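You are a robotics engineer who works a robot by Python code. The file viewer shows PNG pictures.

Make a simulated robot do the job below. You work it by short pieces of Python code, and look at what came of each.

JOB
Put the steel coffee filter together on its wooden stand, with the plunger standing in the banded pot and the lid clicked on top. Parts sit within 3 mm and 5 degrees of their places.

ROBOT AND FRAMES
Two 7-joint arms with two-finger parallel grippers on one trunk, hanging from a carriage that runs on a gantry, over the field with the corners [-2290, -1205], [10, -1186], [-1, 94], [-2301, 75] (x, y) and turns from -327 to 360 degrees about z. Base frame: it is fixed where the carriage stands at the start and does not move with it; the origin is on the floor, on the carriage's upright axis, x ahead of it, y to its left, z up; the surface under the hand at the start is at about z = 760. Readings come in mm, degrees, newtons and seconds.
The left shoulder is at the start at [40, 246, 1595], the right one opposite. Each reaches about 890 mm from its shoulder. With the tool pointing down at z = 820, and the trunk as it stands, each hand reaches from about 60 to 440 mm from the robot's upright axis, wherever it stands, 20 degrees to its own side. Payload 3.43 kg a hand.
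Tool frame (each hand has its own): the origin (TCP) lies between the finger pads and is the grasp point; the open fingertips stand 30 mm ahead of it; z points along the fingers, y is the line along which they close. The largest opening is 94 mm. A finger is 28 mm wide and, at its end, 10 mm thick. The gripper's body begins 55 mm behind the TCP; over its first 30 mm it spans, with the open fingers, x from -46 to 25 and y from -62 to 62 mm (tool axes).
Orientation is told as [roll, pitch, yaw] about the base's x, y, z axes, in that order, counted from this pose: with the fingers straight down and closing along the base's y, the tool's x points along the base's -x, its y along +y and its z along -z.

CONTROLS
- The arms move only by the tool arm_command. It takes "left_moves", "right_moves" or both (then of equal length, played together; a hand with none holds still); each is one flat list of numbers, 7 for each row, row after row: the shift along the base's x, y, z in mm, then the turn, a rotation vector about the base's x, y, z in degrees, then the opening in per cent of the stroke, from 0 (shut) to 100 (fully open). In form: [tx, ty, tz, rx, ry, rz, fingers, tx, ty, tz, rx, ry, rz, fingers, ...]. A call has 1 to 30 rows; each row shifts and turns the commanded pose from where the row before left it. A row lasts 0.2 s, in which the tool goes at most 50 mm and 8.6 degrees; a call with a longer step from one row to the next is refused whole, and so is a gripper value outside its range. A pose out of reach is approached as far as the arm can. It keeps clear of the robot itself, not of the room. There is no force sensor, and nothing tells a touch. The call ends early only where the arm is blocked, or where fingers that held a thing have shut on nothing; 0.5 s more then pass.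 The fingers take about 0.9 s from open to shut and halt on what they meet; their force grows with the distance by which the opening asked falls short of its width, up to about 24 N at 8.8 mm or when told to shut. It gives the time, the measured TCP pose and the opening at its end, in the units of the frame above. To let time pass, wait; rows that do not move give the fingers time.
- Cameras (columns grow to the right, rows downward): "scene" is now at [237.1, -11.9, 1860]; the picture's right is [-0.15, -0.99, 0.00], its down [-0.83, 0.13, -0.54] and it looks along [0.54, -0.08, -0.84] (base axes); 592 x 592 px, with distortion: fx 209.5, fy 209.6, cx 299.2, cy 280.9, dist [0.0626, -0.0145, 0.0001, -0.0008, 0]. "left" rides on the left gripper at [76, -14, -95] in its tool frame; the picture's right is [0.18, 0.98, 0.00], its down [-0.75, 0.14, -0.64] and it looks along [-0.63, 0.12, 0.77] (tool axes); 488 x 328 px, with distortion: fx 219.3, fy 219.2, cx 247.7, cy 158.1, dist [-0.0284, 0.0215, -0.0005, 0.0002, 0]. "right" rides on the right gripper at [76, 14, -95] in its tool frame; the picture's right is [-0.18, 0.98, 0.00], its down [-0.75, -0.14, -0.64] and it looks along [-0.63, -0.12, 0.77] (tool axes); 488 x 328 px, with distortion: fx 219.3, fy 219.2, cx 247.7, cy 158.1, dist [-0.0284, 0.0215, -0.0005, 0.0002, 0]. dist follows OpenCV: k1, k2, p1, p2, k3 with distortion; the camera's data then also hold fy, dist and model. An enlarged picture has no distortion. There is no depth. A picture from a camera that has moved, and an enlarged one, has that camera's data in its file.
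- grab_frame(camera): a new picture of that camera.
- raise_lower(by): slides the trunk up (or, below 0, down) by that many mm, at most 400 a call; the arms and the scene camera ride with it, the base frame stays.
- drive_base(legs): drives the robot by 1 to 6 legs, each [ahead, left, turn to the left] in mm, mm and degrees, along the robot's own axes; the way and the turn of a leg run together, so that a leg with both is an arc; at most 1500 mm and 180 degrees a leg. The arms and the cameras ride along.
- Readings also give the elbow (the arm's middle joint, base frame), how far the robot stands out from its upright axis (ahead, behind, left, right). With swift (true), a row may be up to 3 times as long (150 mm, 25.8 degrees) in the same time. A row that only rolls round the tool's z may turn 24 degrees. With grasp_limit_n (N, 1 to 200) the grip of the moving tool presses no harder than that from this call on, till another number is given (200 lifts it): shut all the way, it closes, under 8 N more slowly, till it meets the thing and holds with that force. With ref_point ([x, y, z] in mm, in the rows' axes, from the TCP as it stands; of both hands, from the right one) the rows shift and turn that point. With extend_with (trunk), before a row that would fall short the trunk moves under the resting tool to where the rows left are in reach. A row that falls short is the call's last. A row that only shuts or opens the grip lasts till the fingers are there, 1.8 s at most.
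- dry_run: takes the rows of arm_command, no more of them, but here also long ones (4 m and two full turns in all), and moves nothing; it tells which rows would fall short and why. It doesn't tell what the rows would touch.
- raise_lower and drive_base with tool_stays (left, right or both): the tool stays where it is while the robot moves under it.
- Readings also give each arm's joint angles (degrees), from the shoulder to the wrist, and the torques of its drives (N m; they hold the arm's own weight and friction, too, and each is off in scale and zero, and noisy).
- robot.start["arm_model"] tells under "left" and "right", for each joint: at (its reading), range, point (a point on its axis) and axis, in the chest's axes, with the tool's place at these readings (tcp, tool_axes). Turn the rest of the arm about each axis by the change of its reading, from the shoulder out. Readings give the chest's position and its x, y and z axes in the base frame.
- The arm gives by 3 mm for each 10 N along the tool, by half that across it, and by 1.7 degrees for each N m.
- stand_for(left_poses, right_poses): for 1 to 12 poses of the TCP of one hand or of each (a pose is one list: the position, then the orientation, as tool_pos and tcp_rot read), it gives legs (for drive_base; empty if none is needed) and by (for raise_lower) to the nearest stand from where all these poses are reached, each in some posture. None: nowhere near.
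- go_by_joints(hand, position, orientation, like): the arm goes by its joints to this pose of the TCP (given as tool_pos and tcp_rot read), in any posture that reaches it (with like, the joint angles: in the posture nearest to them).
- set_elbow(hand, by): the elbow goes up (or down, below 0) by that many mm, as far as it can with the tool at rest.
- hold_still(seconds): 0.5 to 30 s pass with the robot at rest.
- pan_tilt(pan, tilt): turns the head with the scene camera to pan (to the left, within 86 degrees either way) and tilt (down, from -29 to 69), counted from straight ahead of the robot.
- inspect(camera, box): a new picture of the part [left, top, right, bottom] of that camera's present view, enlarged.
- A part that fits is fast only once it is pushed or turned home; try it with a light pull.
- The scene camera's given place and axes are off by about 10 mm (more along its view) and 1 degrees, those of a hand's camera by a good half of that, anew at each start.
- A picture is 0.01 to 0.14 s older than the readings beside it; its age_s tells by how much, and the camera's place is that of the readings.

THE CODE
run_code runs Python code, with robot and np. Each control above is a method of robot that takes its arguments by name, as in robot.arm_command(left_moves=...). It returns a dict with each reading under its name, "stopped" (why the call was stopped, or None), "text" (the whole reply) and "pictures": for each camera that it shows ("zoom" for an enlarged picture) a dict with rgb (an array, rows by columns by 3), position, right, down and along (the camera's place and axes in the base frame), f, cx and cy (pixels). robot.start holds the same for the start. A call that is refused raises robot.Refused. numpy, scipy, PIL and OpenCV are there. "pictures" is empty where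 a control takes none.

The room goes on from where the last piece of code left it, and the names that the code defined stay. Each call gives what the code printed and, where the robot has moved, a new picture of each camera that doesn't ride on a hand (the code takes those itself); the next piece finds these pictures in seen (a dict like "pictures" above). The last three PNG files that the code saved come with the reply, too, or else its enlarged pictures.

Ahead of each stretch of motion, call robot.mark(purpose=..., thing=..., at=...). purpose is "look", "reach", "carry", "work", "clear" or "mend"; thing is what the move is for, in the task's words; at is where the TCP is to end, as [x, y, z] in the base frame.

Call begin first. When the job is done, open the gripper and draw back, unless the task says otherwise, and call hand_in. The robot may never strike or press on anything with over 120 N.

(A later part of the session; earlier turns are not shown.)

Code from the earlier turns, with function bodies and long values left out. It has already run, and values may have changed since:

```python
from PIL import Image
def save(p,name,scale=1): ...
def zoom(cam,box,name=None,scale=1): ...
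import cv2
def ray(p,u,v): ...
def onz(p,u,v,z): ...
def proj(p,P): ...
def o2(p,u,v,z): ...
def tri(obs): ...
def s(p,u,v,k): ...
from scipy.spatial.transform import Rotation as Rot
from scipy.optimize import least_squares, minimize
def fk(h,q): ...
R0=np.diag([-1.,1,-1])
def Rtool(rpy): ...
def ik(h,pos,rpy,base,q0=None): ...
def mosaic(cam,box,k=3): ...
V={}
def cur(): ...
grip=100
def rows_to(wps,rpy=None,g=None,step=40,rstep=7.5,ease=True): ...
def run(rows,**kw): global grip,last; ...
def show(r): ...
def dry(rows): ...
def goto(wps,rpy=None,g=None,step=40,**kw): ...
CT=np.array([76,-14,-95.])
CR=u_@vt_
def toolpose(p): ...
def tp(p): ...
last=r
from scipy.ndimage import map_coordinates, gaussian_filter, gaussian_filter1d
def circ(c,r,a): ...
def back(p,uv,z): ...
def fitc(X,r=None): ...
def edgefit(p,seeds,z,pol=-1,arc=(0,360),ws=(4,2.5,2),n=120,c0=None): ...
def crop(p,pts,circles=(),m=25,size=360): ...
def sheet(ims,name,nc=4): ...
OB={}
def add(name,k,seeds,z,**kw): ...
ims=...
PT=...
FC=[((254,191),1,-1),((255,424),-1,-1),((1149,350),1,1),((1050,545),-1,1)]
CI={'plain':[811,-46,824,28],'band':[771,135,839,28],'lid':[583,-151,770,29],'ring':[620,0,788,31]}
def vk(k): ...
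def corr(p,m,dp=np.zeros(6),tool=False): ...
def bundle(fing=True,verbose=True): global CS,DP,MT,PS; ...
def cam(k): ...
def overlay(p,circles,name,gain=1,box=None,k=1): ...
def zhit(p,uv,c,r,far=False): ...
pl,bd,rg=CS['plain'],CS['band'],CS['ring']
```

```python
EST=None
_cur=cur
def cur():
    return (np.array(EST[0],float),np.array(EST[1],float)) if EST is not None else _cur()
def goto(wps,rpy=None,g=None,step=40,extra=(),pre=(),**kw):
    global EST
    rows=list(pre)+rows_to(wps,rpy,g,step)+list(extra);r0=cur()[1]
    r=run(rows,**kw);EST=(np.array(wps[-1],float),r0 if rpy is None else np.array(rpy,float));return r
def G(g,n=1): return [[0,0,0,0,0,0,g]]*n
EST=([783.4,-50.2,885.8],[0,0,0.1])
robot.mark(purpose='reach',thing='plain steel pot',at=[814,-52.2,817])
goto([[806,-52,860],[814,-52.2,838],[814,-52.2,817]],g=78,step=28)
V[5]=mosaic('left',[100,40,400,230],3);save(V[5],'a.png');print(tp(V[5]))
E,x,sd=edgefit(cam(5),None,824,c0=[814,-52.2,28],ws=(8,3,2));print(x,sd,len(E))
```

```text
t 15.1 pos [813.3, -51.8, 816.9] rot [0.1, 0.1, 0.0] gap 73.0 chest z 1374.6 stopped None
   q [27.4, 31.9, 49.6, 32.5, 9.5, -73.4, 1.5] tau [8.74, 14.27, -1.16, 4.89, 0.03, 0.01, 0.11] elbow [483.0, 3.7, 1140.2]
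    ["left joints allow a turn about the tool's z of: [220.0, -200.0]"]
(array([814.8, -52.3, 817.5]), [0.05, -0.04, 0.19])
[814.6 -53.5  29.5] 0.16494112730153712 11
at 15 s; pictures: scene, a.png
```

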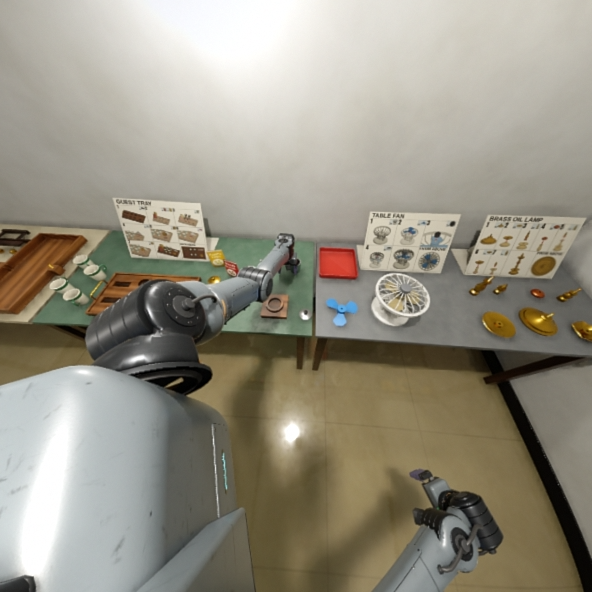

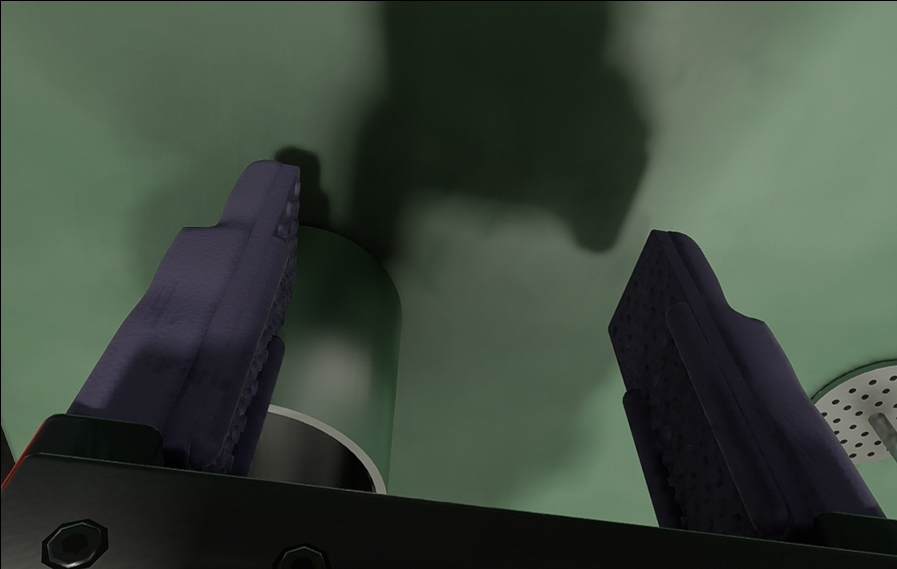

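```python
z=zoom('scene',[255,225,330,300],'a.png',1.5)
V['5a']=mosaic('left',[0,0,488,240],3);save(V['5a'],'b.png')
print(fitc(back(cam(5),np.array([(271,404),(310,418),(350,441),(375,466),(386,492)],float),824)))
print(fitc(back(cam(5),np.array([(300,226),(335,232),(370,251),(392,277),(401,305)],float),760)))
print(last['text'])
```

```text
(array([860.3, -91. ,  29.9]), array([ 0.1, -0.1, -0. ,  0.1, -0.1]))
(array([856. , -87.7,  25.4]), array([-0. ,  0. ,  0. , -0.1,  0. ]))
clock: 15.1
left_tool_pos: [813.3, -51.8, 816.9]
left_tcp_rot: [0.1, 0.1, 0.0]
left_finger_gap: 73.0
left_joint angles: [27.4, 31.9, 49.6, 32.5, 9.5, -73.4, 1.5]
left_joint torques: [8.74, 14.27, -1.16, 4.89, 0.03, 0.01, 0.11]
left_elbow: [483.0, 3.7, 1140.2]
right_tool_pos: [24.7, -538.7, 790.2]
right_tcp_rot: [0.0, 0.1, -67.1]
right_finger_gap: 93.8
right_joint angles: [14.2, -3.1, -7.3, 68.7, 9.5, -83.0, -1.5]
right_joint torques: [15.27, -1.21, -0.38, 9.43, -0.02, -0.01, 0.12]
right_elbow: [-147.8, -227.9, 1052.4]
left joints allow a turn about the tool's z of: [220.0, -200.0]
trunk travel left (down, up): [-528.0, 253.0]
robot x, y, heading: [1.2, -0.7, -66.6]
stands out: [551.0, 94.0, 781.0, 307.0]
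chest position: [1.2, -1.2, 1374.6]
chest axes: [[0.3889, -0.9213, 0.0], [0.9213, 0.3889, -0.0001], [0.0001, 0.0001, 1.0]]
head pan, tilt: [70.0, 55.0]
at 15 s; pictures: a.png, b.png
```

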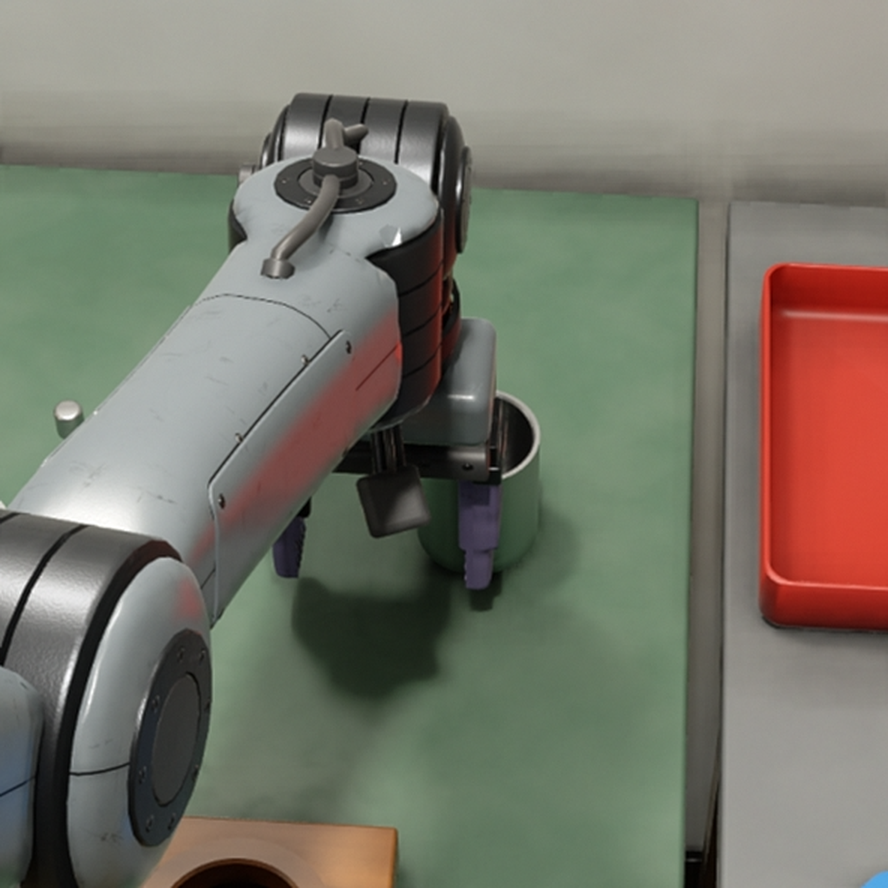

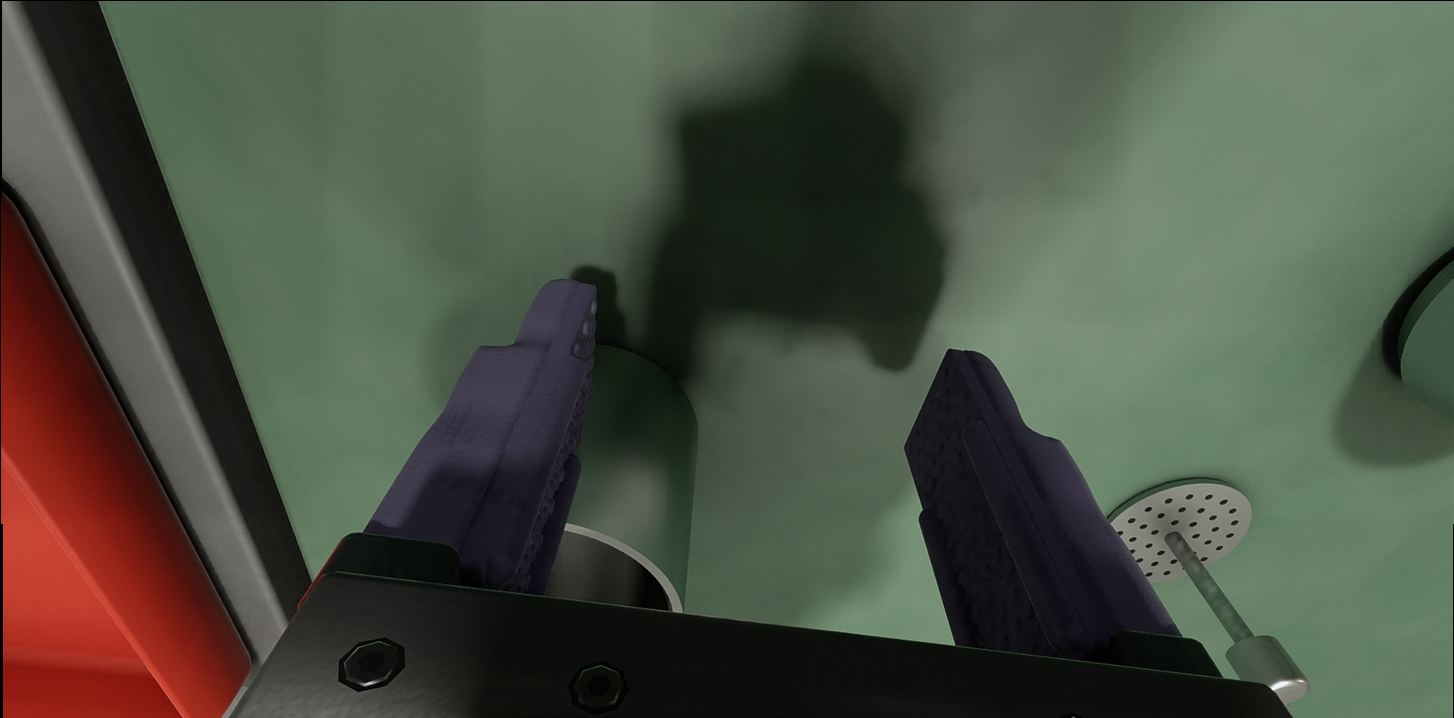

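```python
print(fitc(back(cam(5),np.array([(271,404),(310,418),(350,441),(375,466),(386,492)],float),824),28))
print(fitc(back(cam(5),np.array([(300,226),(335,232),(370,251),(392,277),(401,305)],float),760),28))
wp=[[807,-53,842],[810,-60,875],[857,-89.5,917]]
dry(rows_to(wp,g=100,step=28))
robot.mark(purpose='mend',thing='plain steel pot',at=[858,-89.5,817])
goto(wp,g=100,step=28)
V[6]=mosaic('left',[100,0,488,215],3);save(V[6],'a.png');print(tp(V[6]))
E,x,sd=edgefit(cam(6),None,824,c0=[858.5,-89.5,28],ws=(8,3,2));print(x,sd,len(E))
```

```text
(array([859. , -89.5,  28. ]), array([ 0.5, -0. , -0.1,  0. ,  0. ]))
(array([858.3, -89.4,  28. ]), array([-0.6, -0. ,  0.2,  0. , -0.4]))
every row is in reach
t 17.3 pos [856.0, -90.3, 918.7] rot [0.1, 0.0, 0.0] gap 93.7 chest z 1374.6 stopped None
   q [36.2, 36.7, 40.8, 34.0, 10.7, -83.6, 3.9] tau [10.33, 14.98, -1.29, 4.83, 0.04, -0.04, 0.14] elbow [509.3, -14.6, 1178.1]
    ["left joints allow a turn about the tool's z of: [220.0, -190.0]"]
(array([857. , -91.6, 919.1]), [-0.01, -0.01, 0.07])
[858.3 -90.5  28.1] 0.03662146088574792 120
at 17 s; pictures: scene, a.png
```

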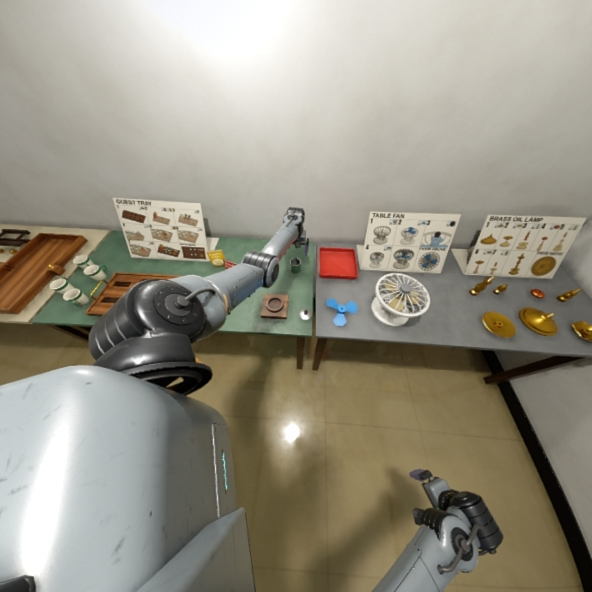

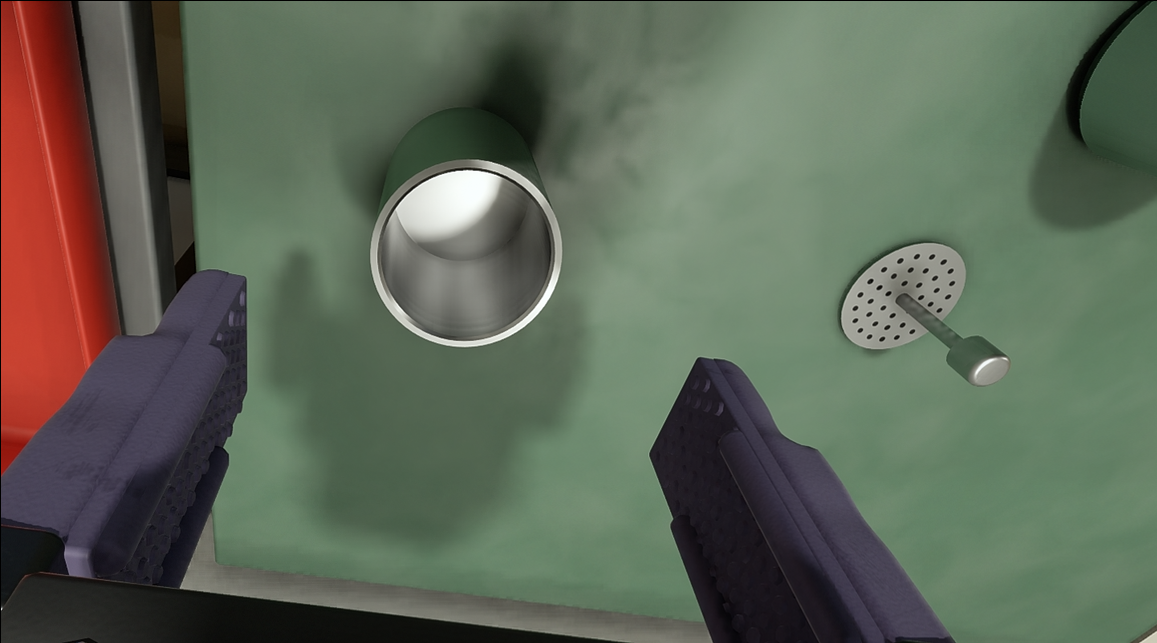

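```python
V['6h']=mosaic('left',[370,70,450,140],6)
def lift(by):
    global last,EST
    z0=last['chest position'][2];r=robot.raise_lower(by=by);last=r;show(r)
    EST=(np.array(EST[0])+[0,0,r['chest position'][2]-z0],EST[1]);return r
lift(-101)
V[7]=mosaic('left',[100,40,400,230],3);save(V[7],'a.png');print(tp(V[7]))
E,x,sd=edgefit(cam(7),None,824,c0=[858.3,-90.5,28],arc=(115,245),ws=(8,3,2));print(x,sd,len(E),fitc(back(cam(7),E,824),28)[0])
```

```text
t 19.1 pos [855.9, -90.3, 816.2] rot [0.1, 0.0, 0.0] gap 93.7 chest z 1274.4 stopped None
   q [36.2, 36.7, 40.8, 34.0, 11.4, -83.6, 3.2] tau [11.24, 15.06, -1.2, 4.93, -0.04, 0.04, 0.11] elbow [512.6, -13.6, 1076.1]
(array([858.9, -91.9, 815.7]), [0.15, 0.02, 0.11])
[858.4 -90.6  28.4] 0.0666295336580604 23 [857.9 -90.7  28. ]
at 19 s; pictures: scene, a.png
```

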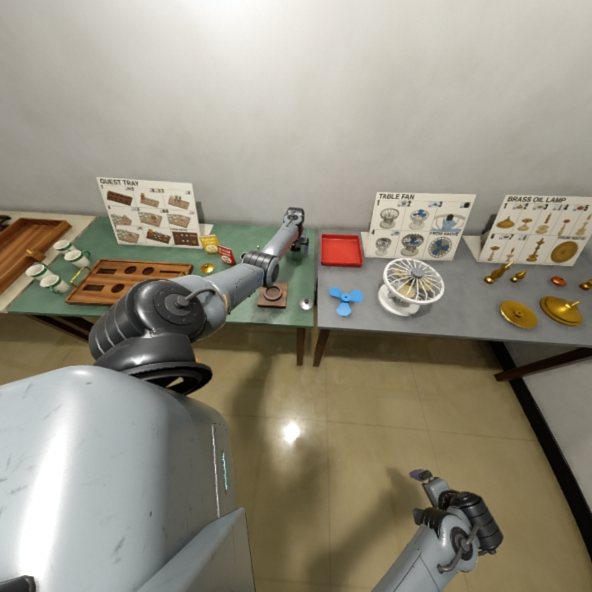

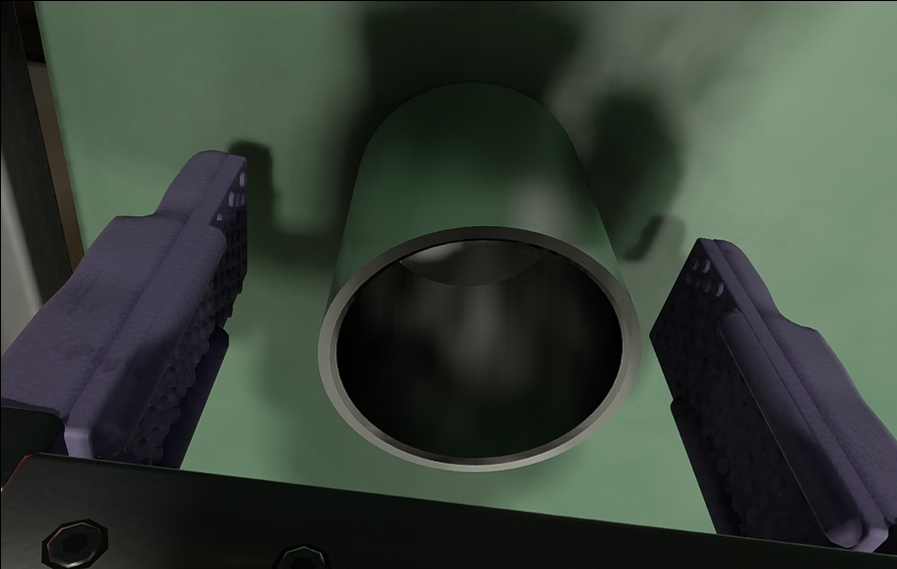

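```python
def camT(k): return corr(V[k],MT,tool=True)
print('before',edgefit(camT(7),[(318,350),(641,345),(480,226),(480,471)],8,pol=0,ws=(3,2))[1:])
robot.mark(purpose='reach',thing='plain steel pot',at=[858,-90.5,816])
run(G(0))
if 50<last['left_finger_gap']<58:
    robot.mark(purpose='carry',thing='plain steel pot',at=[617,-12,838])
    lift(95)
V[8]=mosaic('left',[100,40,400,230],3);save(V[8],'a.png');print(tp(V[8]))
```

```text
before (array([-1.4,  0.7, 27.3]), np.float64(0.03661752144775102))
t 20.8 pos [857.5, -90.1, 816.0] rot [0.1, 0.0, 0.0] gap 55.0 chest z 1274.3 stopped None
   q [36.3, 36.7, 40.8, 33.9, 11.4, -83.5, 3.3] tau [10.79, 14.01, -1.55, 5.09, 0.0, -0.05, 0.07] elbow [512.6, -13.6, 1076.1]
    ["left joints allow a turn about the tool's z of: [220.0, -190.0]"]
t 22.5 pos [856.9, -89.9, 910.9] rot [0.1, 0.0, 0.0] gap 55.0 chest z 1369.0 stopped None
   q [36.3, 36.7, 40.8, 33.7, 11.3, -83.3, 3.3] tau [10.46, 14.23, -0.98, 5.85, 0.12, -0.13, -0.01] elbow [512.2, -15.7, 1175.1]
(array([856.2, -90.7, 910.7]), [0.01, 0.02, 0.13])
at 23 s; pictures: scene, a.png
```

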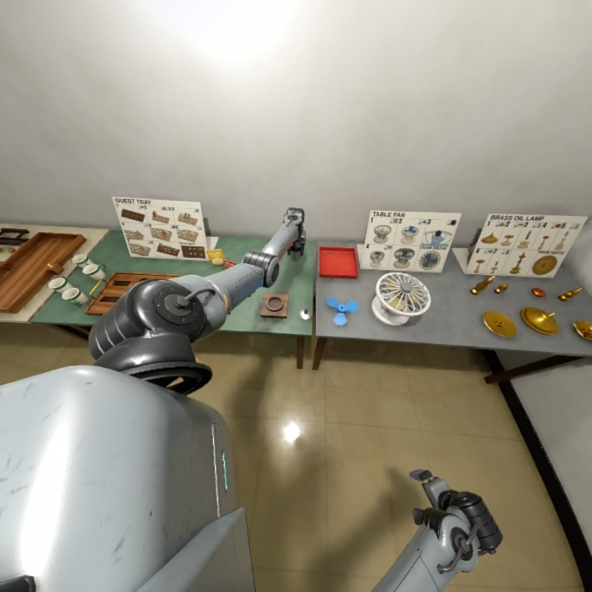

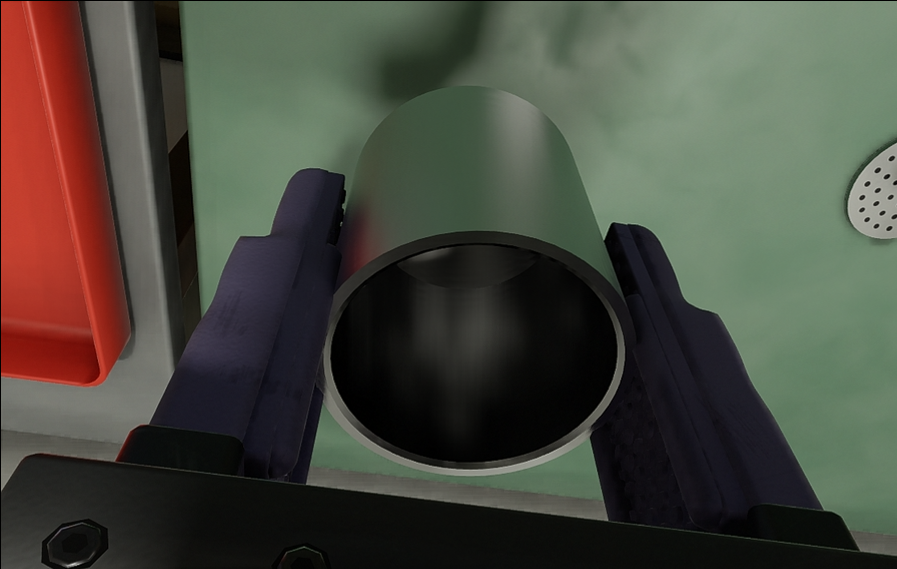

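```python
EST=([856.8,-90.5,910.9],[0,0,0])
wp=[[660,-24,892],[617,-12,872]]
dry(rows_to(wp,step=35))
goto(wp,step=35)
V[9]=mosaic('left',[60,0,440,215],3);save(V[9],'a.png');print(tp(V[9]))
```

```text
every row is in reach
t 25.1 pos [615.8, -10.2, 873.7] rot [0.1, 0.0, 0.1] gap 55.0 chest z 1369.1 stopped None
   q [-2.2, -0.8, 54.1, 102.4, 7.2, -100.5, 6.0] tau [4.51, 8.03, -0.67, 5.64, 0.15, -0.12, 0.14] elbow [264.1, 60.1, 1028.1]
    ["left joints allow a turn about the tool's z of: [20.0, -210.0]"]
(array([617.8,  -9.8, 873.9]), [0.03, -0.02, 0.08])
at 25 s; pictures: scene, a.png
```

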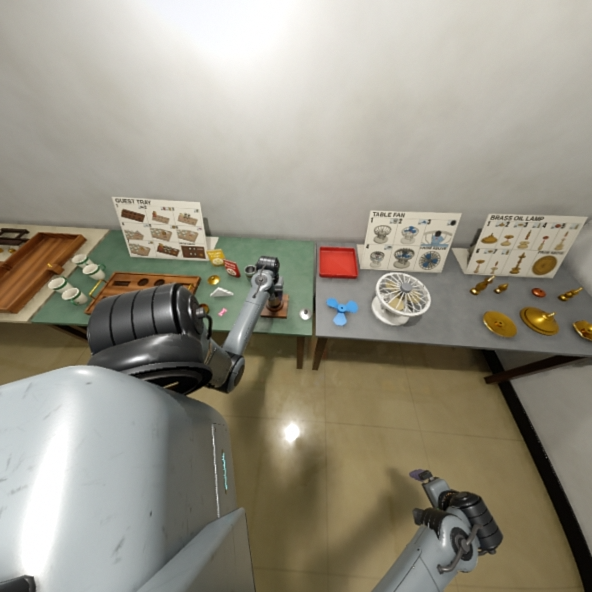

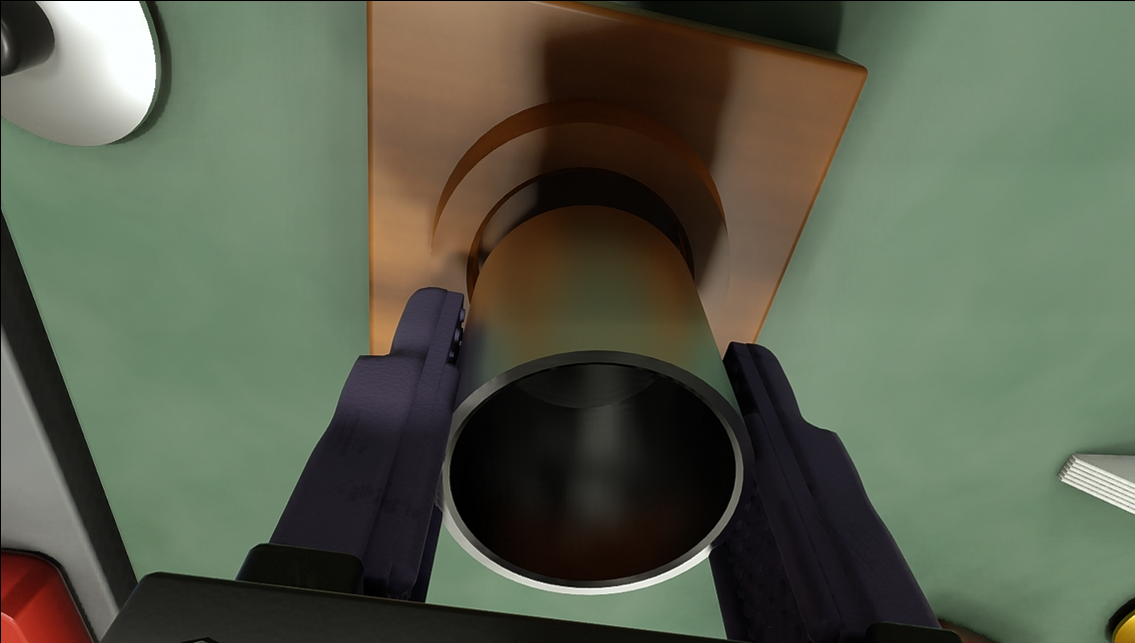

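```python
V['9h']=mosaic('left',[190,25,320,205],6)
def gam(p,g=1.8):
    q=dict(p);q['rgb']=np.clip(255*(p['rgb']/255.)**(1/g),0,255).astype(np.uint8);return q
def addc(name,k,c,**kw):
    p=gam(cam(k),kw.pop('g',1.5));E,x,sd=edgefit(p,None,c[2],c0=[c[0],c[1],c[3]],**kw);OB[(name,k)]=E;print(name,k,len(E),np.round(x,2).tolist(),round(sd,2));return crop(p,E)
ims=[addc('ring','9h',[616.8,-11.5,797.5,30.3],pol=1,arc=(95,280),ws=(10,4,2)),
addc('ring',0,[617,-12.2,798.25,30.3],pol=1,ws=(1.5,1.5,1.5)),
addc('ringo','9h',[616.8,-11.5,797.5,40.3],pol=-1,arc=(120,250),ws=(10,4,2)),
addc('ringo',0,[617,-12.2,798.25,40.3],pol=-1,arc=(50,200),ws=(3,2)),
addc('ringo','2h',[616.8,-11.5,798.25,40.3],pol=-1,arc=(165,310),ws=(3,2)),
addc('disc',3,[864,97,761,23],ws=(5,3,2)),addc('disc',6,[864,97,761,23],ws=(8,3,2)),
addc('plain2',6,[858.3,-90.5,824,28],ws=(3,2)),addc('plain2',7,[858,-90.7,824,28],pol=0,ws=(2.5,2))]
sheet(ims,'a.png',5)
CI.update(ringo=[617,-12,798,40],disc=[864,97,761,23],plain2=[858,-90,824,28])
for n in CS: CI[n]=list(CS[n])
bundle()
save(gam(V['9h']),'b.png')
```

```text
ring 9h 113 [619.08, -10.3, 30.84] 0.02
ring 0 106 [617.95, -12.87, 30.55] 0.08
ringo 9h 6 [621.03, -23.36, 52.58] 0.08
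ringo 0 120 [617.81, -12.66, 40.11] 0.05
ringo 2h 120 [616.75, -11.86, 40.1] 0.03
disc 3 108 [864.09, 94.32, 23.0] 0.07
disc 6 115 [864.41, 93.83, 23.03] 0.04
plain2 6 120 [858.27, -90.46, 28.12] 0.04
plain2 7 95 [857.32, -91.3, 27.24] 0.03
mount [-3.15, -4.63, 3.56, 0.19, -0.39, -0.09] sd [0.5, 0.34, 0.72, 0.07, 0.08, 0.1] w 13.8 cost 30.8
  plain [814.33, -52.36, 823.86, 28.09]
  band [775.49, 128.39, 836.11, 28.03]
  lid [587.89, -158.63, 766.35, 29.04]
  ring [616.97, -11.48, 799.83, 30.45]
  ringo [616.94, -11.49, 799.58, 40.02]
  disc [865.12, 94.21, 760.81, 23.07]
  plain2 [860.23, -90.0, 819.23, 28.85]
  view 0 [0.26, 0.68, 0.11, 0.04, -0.04, 0.03]
  view 1 [0.28, 0.13, 0.3, 0.03, -0.06, -0.0]
  view 2 [0.11, -0.3, -0.33, 0.02, 0.04, -0.09]
  view 3 [-0.07, -0.37, -0.26, -0.09, -0.01, 0.01]
  view 4 [0.26, 0.51, 0.33, 0.01, -0.02, 0.01]
  view 6 [0.3, -0.08, -0.13, -0.01, 0.01, 0.02]
  view 7 [-1.23, 0.21, -0.0, -0.03, 0.01, 0.0]
  view 9 [-0.94, -0.94, -0.01, -0.01, 0.01, -0.0]
  NR [558.3 -71.2 781.7]
  NL [556.4  48.  779.7]
  FL [675.6  48.4 782.4]
  FR [676.6 -70.5 783.1]
  hole [ 618.6 -326.3  787.8]
  gk [749.5 324.  784.8]
fingertips [[-13.9 -47.  -30. ]
 [ 13.9 -47.1 -30. ]
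 [-13.7  47.2 -30. ]
 [ 13.5  47.1 -30. ]]
at 25 s; pictures: a.png, b.png
```

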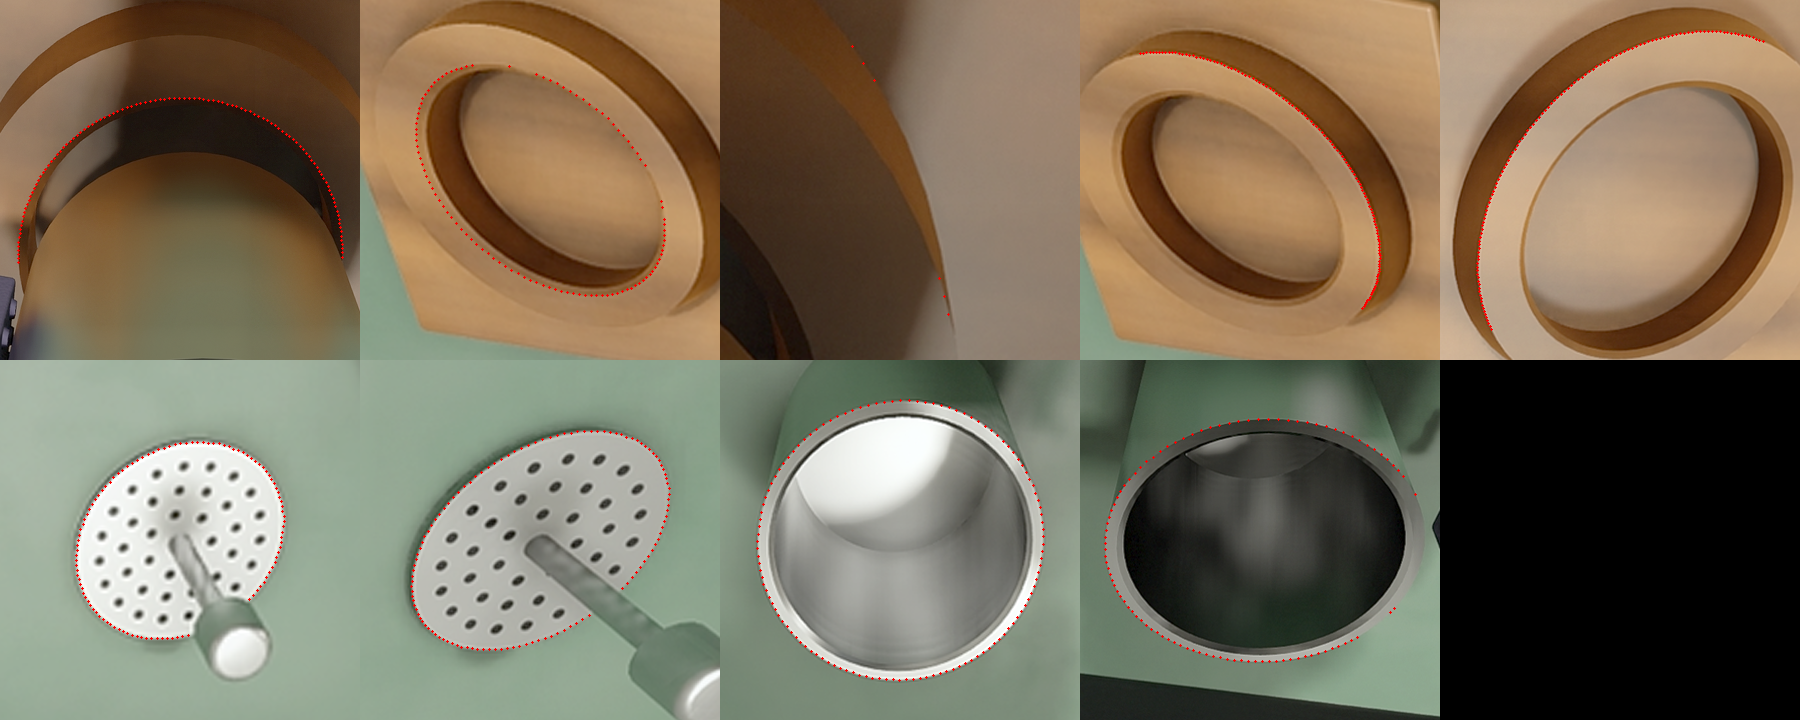

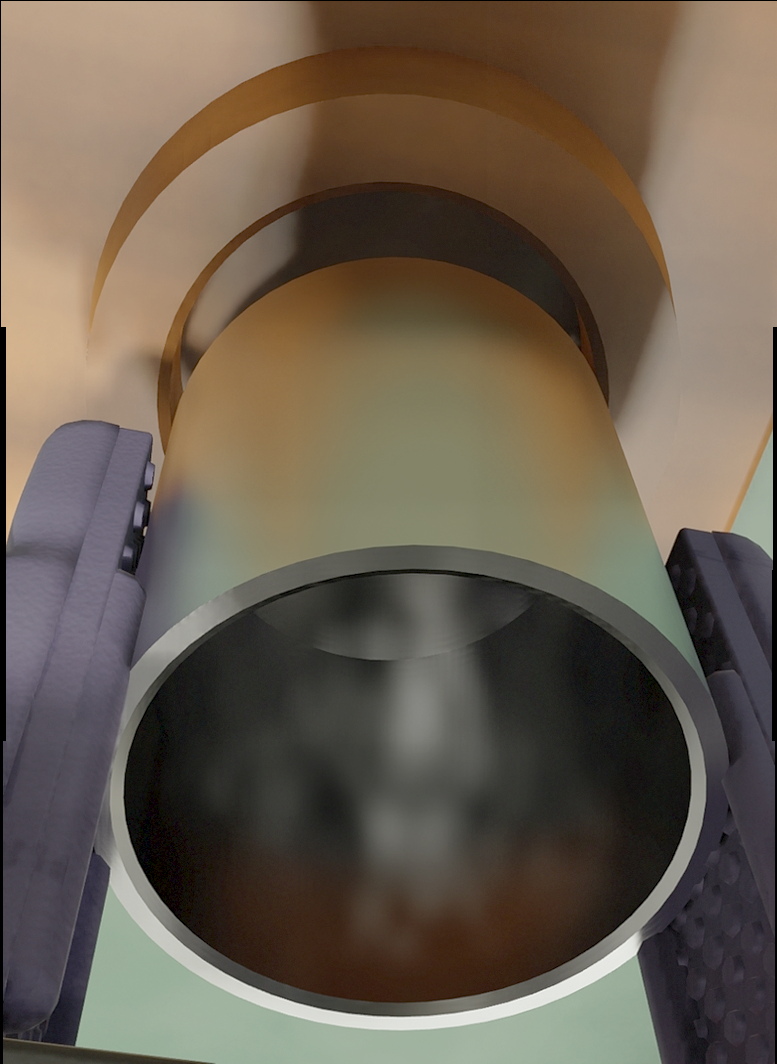

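```python
OB.pop(('ringo','9h'))
def byr(p,E,r,z0):
    x=fitc(back(p,E,z0))[0];o=np.array(p['position']);return o+(np.r_[x[:2],z0]-o)*r/x[2]
p=gam(cam('9h'));T=toolpose(V['9h'])[0]+DP['9'][:3];print('tool',T)
E1,x,sd=edgefit(p,[(415,545),(200,609),(640,624),(408,1031),(600,972),(200,963)],880,pol=0,ws=(3,2));print('rim',x,sd,len(E1),byr(p,E1,28,880))
E2,x,sd=edgefit(p,[(395,257),(250,304),(540,303),(200,360),(590,362)],816,pol=-1,arc=(115,250),ws=(4,2));print('bottom',x,sd,len(E2),byr(p,E2,28,816))
zr=byr(p,E1,28,880)[2]
for h in (63,64,65): print(h,fitc(back(p,E2,zr-h),28)[0])
print('ring',byr(p,OB[('ring','9h')],30.45,800))
print('ring foot',zhit(p,(385,46),CS['ring'],40),zhit(cam('2h'),(575,222),CS['ring'],40),'floor',zhit(cam('2h'),(722,372),CS['ring'],29,True))
p7=gam(cam(7));c7=byr(p7,OB[('plain2',7)],28,824);print('pot on table',c7,zhit(p7,(476,82),c7,28))
sheet([crop(p,E1,size=600),crop(p,E2,size=600)],'a.png',2)
```

```text
tool [616.9 -10.8 873.9]
rim [618.5 -10.4  28.3] 0.03521898395424076 76 [617.8 -10.6 880.9]
bottom [618.  -10.5  28.1] 0.019339358604579127 113 [617.9 -10.6 816.2]
63 [617.4 -10.7  28. ]
64 [617.7 -10.6  28. ]
65 [618.  -10.5  28. ]
ring [617.  -11.5 799.8]
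ring foot 773.5 781.9 floor 782.0
pot on table [858.  -90.6 821.9] 757.3
at 25 s; pictures: a.png
```

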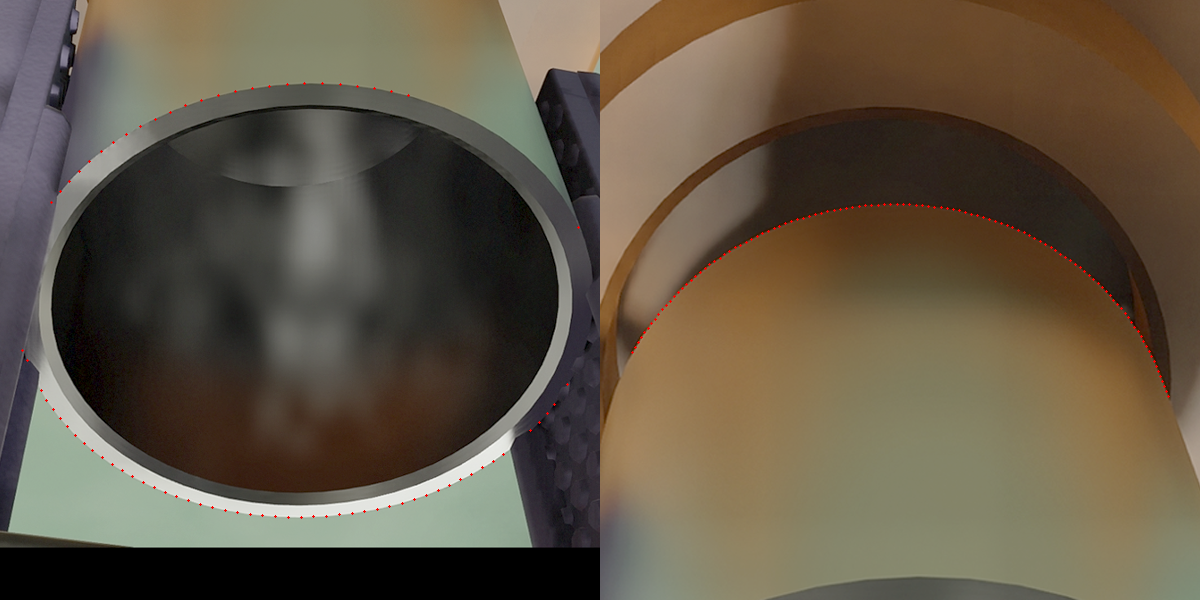

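```python
E,x,sd=edgefit(p,[(385,94),(200,161),(560,148),(110,279),(650,256)],799.8,pol=0,arc=(115,255),ws=(4,2));print(x,sd,len(E),byr(p,E,40,799.8));OB[('ringo','9h')]=E
E3,x,sd=edgefit(p,[(385,46),(200,121),(560,114),(125,214),(640,216)],782,pol=0,arc=(125,245),ws=(4,2));print(x,sd,len(E3),byr(p,E3,40,782))
overlay(p,[CS['ring'],CS['ringo'],[*CS['ring'][:2],782,40],[*CS['ring'][:2],798,29]],'a.png',box=[60,20,720,480],k=2)
```

```text
[617.  -11.5  40. ] 0.03083058445160137 112 [617.  -11.5 799.9]
[616.4 -11.9  40.5] 0.08304853128784229 8 [615.5 -12.1 784.2]
at 25 s; pictures: a.png
```

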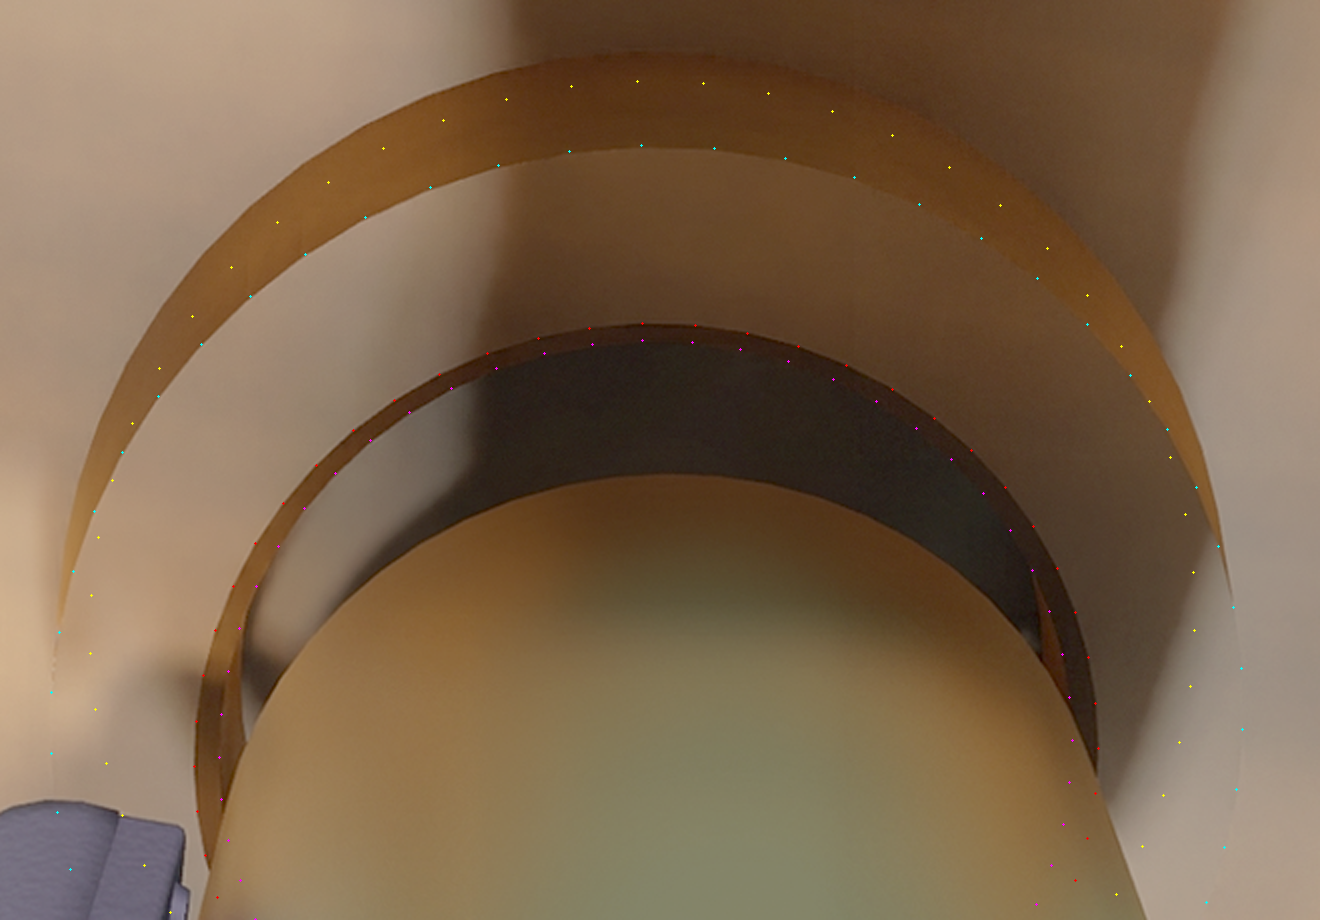

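```python
def rel(d,n=2,g=None,extra=(),**kw):
    global EST
    g=grip if g is None else g
    r=run([[*(np.array(d,float)/n),0,0,0,g]]*n+list(extra),**kw);EST=(np.array(EST[0])+d,EST[1]);return r
def meas(k,c,r,pol=0,arc=(0,360),ws=(12,5,2),g=1.8):
    p=gam(cam(k),g);E,x,sd=edgefit(p,None,c[2],c0=[c[0],c[1],r],pol=pol,arc=arc,ws=ws);X=byr(p,E,r,c[2]);return X,E,sd
def track(k,c,r,pol=0,arc=(0,360),span=3,g=1.8,dz=(0,)):
    p=gam(cam(k),g);img=gaussian_filter(p['rgb'].astype(float),(1.5,1.5,0));a=np.radians(np.linspace(*arc,60));best=(-1e9,)
    def smp(uv): return np.stack([map_coordinates(img[...,j],[uv[:,1],uv[:,0]],order=1,mode='nearest') for j in range(3)],1)
    for ez in dz:
      for dx in np.arange(-span,span+.01,.4):
        for dy in np.arange(-span,span+.01,.4):
            cc=np.array(c)+[dx,dy,ez];d=smp(proj(p,circ(cc,r+.35,a)))-smp(proj(p,circ(cc,r-.35,a)))
            d=np.linalg.norm(d,axis=1) if pol==0 else pol*d.mean(1);sc=(np.sign(d)*np.sqrt(np.abs(d))).sum()
            if sc>best[0]: best=(sc,cc)
    return meas(k,best[1],r,pol,arc,(4,2.5,2),g)
rel([-0.9,-0.9,-13],3)
V[10]=mosaic('left',[190,25,320,205],6);T=toolpose(V[10])[0]
Xr,Er,s1=track(10,[617,-11.5,799.8],40,0,(115,255));Xb,Eb,s2=track(10,T+[1,.2,-57.7],28,-1,(115,250))
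print(T,'ring',Xr,s1,len(Er),'bottom',Xb,s2,len(Eb),'offset',Xr-Xb)
overlay(gam(cam(10)),[[*Xr,40],[*Xr,30.45],[*Xb,28]],'a.png')
```

```text
t 26.1 pos [617.5, -11.2, 859.7] rot [0.1, 0.0, 0.1] gap 55.0 chest z 1369.1 stopped None
   q [-2.0, -1.0, 54.1, 100.2, 7.2, -98.3, 5.9] tau [5.19, 7.2, -0.87, 5.86, -0.02, 0.01, 0.02] elbow [263.0, 62.0, 1025.8]
    ["left joints allow a turn about the tool's z of: [230.0, -210.0]"]
[616.9 -11.3 859.3] ring [616.5 -10.9 798.9] 0.0291470624889204 116 bottom [618.  -11.1 801.6] 0.022748222159437 109 offset [-1.5  0.2 -2.7]
at 26 s; pictures: scene, a.png
```

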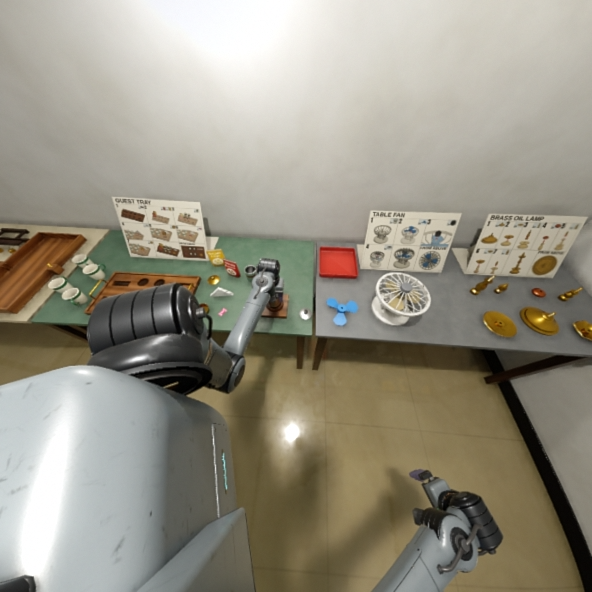

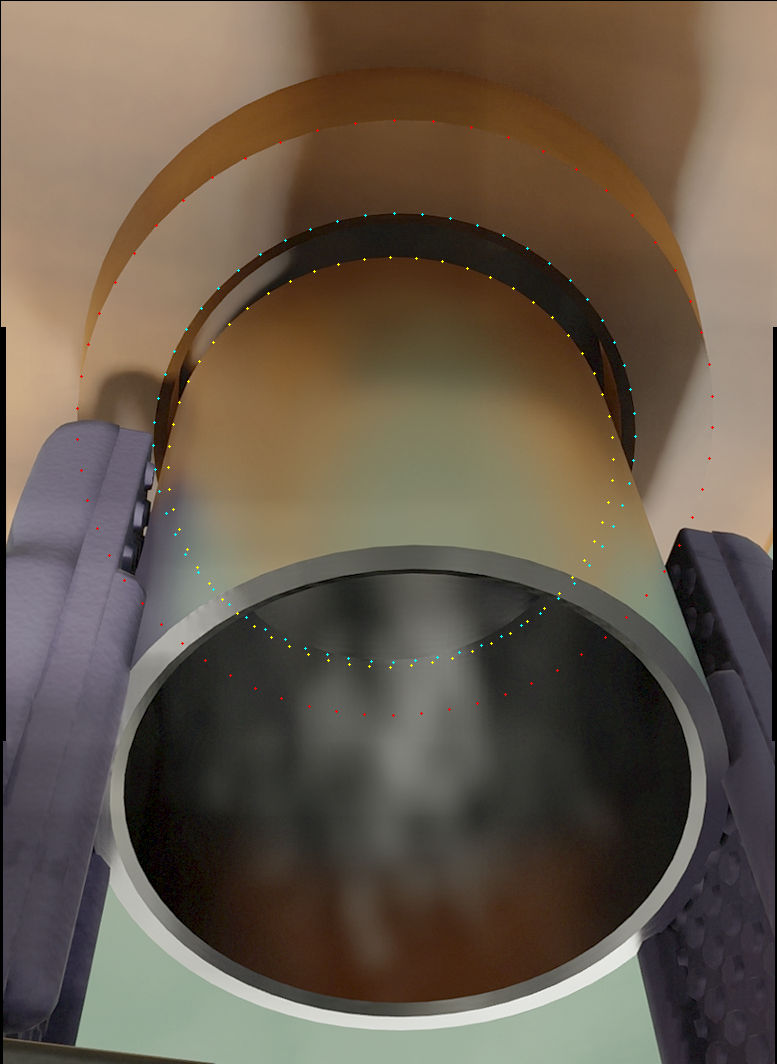

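```python
run([[-1.5,0.2,-1.5,0,0,0,0]]+[[0,0,-5,0,0,0,0]]*3+[[0,0,-3,0,0,0,0],[0,0,-2,0,0,0,0]]);EST=(EST[0]+[-1.5,.2,-21.5],EST[1])
V[11]=mosaic('left',[180,25,330,205],6);T=toolpose(V[11])[0]
Xr,Er,s1=track(11,[617,-11.5,799.5],40,0,(115,255));Xt,Et,s2=track(11,T+[.9,.2,7],28,0)
print(T,'ring',Xr,s1,len(Er),'rim',Xt,s2,len(Et),'rim-ring',Xt-Xr,'in hand',Xt-T)
overlay(gam(cam(11)),[[*Xr,40],[*Xr,30.45],[*Xt,28]],'a.png')
```

```text
t 27.5 pos [614.2, -12.1, 842.5] rot [0.1, 0.0, 0.0] gap 55.0 chest z 1369.1 stopped None
   q [-2.0, -1.6, 54.2, 97.9, 7.3, -95.5, 5.7] tau [3.3, 5.21, -0.52, 3.71, 0.06, 0.18, 0.08] elbow [260.0, 58.9, 1027.9]
    ["left joints allow a turn about the tool's z of: [240.0, -220.0]"]
[615.5 -13.  842.9] ring [616.7 -11.9 799.7] 0.03343101876630789 114 rim [616.4 -12.8 849.8] 0.026416406715569867 95 rim-ring [-0.3 -0.9 50.1] in hand [0.9 0.2 7. ]
at 27 s; pictures: scene, a.png
```

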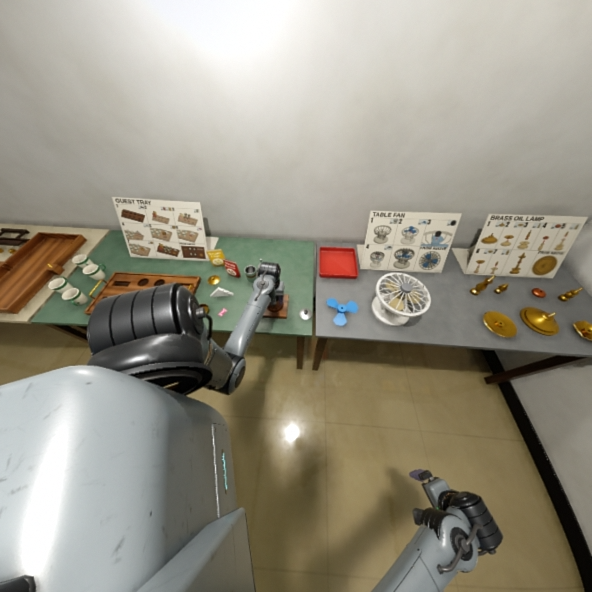

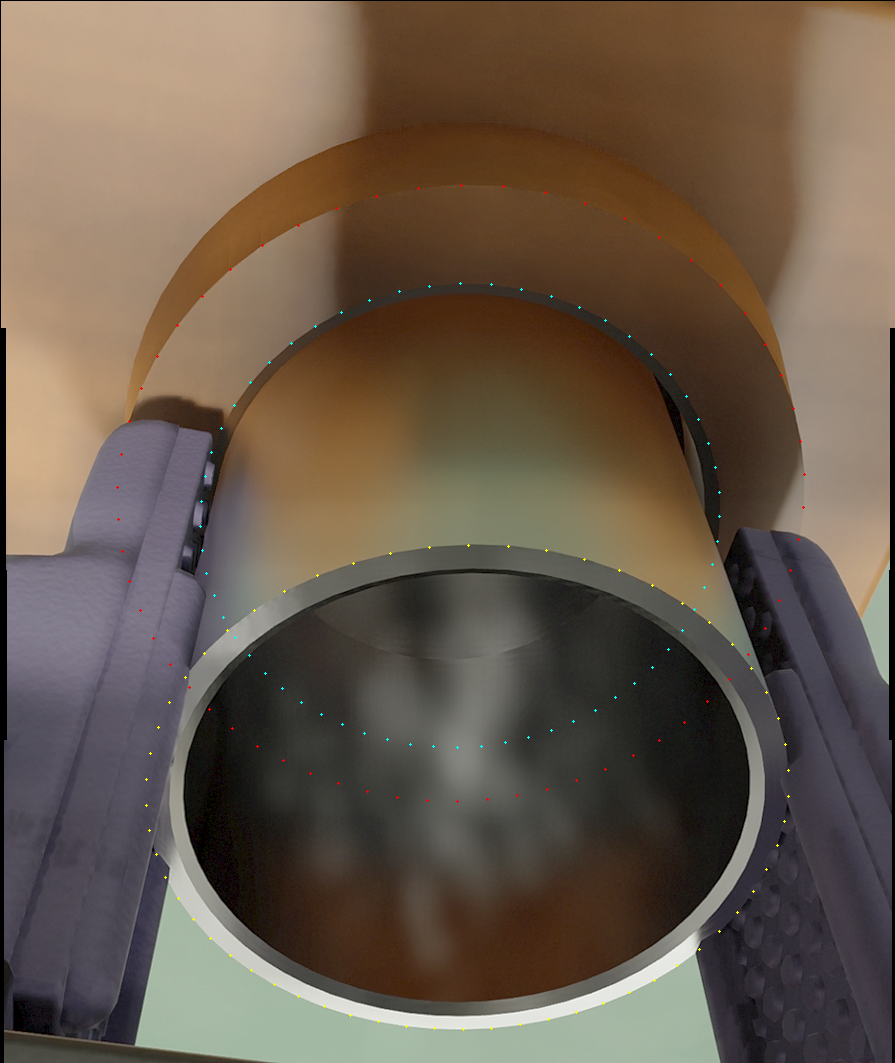

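```python
rg=CS['ring']
ims=[]
for k,arc in (('2h',(10,120)),(0,(255,355))):
    p=gam(cam(k),1.5);img=gaussian_filter(p['rgb'].astype(float).mean(-1),.6);a=np.radians(np.linspace(*arc,60))
    zs=np.arange(776,800,.25);pr=[]
    for z in zs:
        uv=proj(p,circ([rg[0],rg[1],z],29,a));pr.append(map_coordinates(img,[uv[:,1],uv[:,0]],order=1).mean())
    g_=np.gradient(pr);print(k,'floor z',zs[g_.argmin()],'chamfer foot',zs[g_.argmax()])
overlay(gam(cam('2h'),1.5),[rg,[*rg[:2],785,29],[*rg[:2],782,29]],'a.png',box=[490,140,850,490],k=3)
```

```text
2h floor z 783.75 chamfer foot 798.25
0 floor z 783.75 chamfer foot 798.0
at 27 s; pictures: a.png
```

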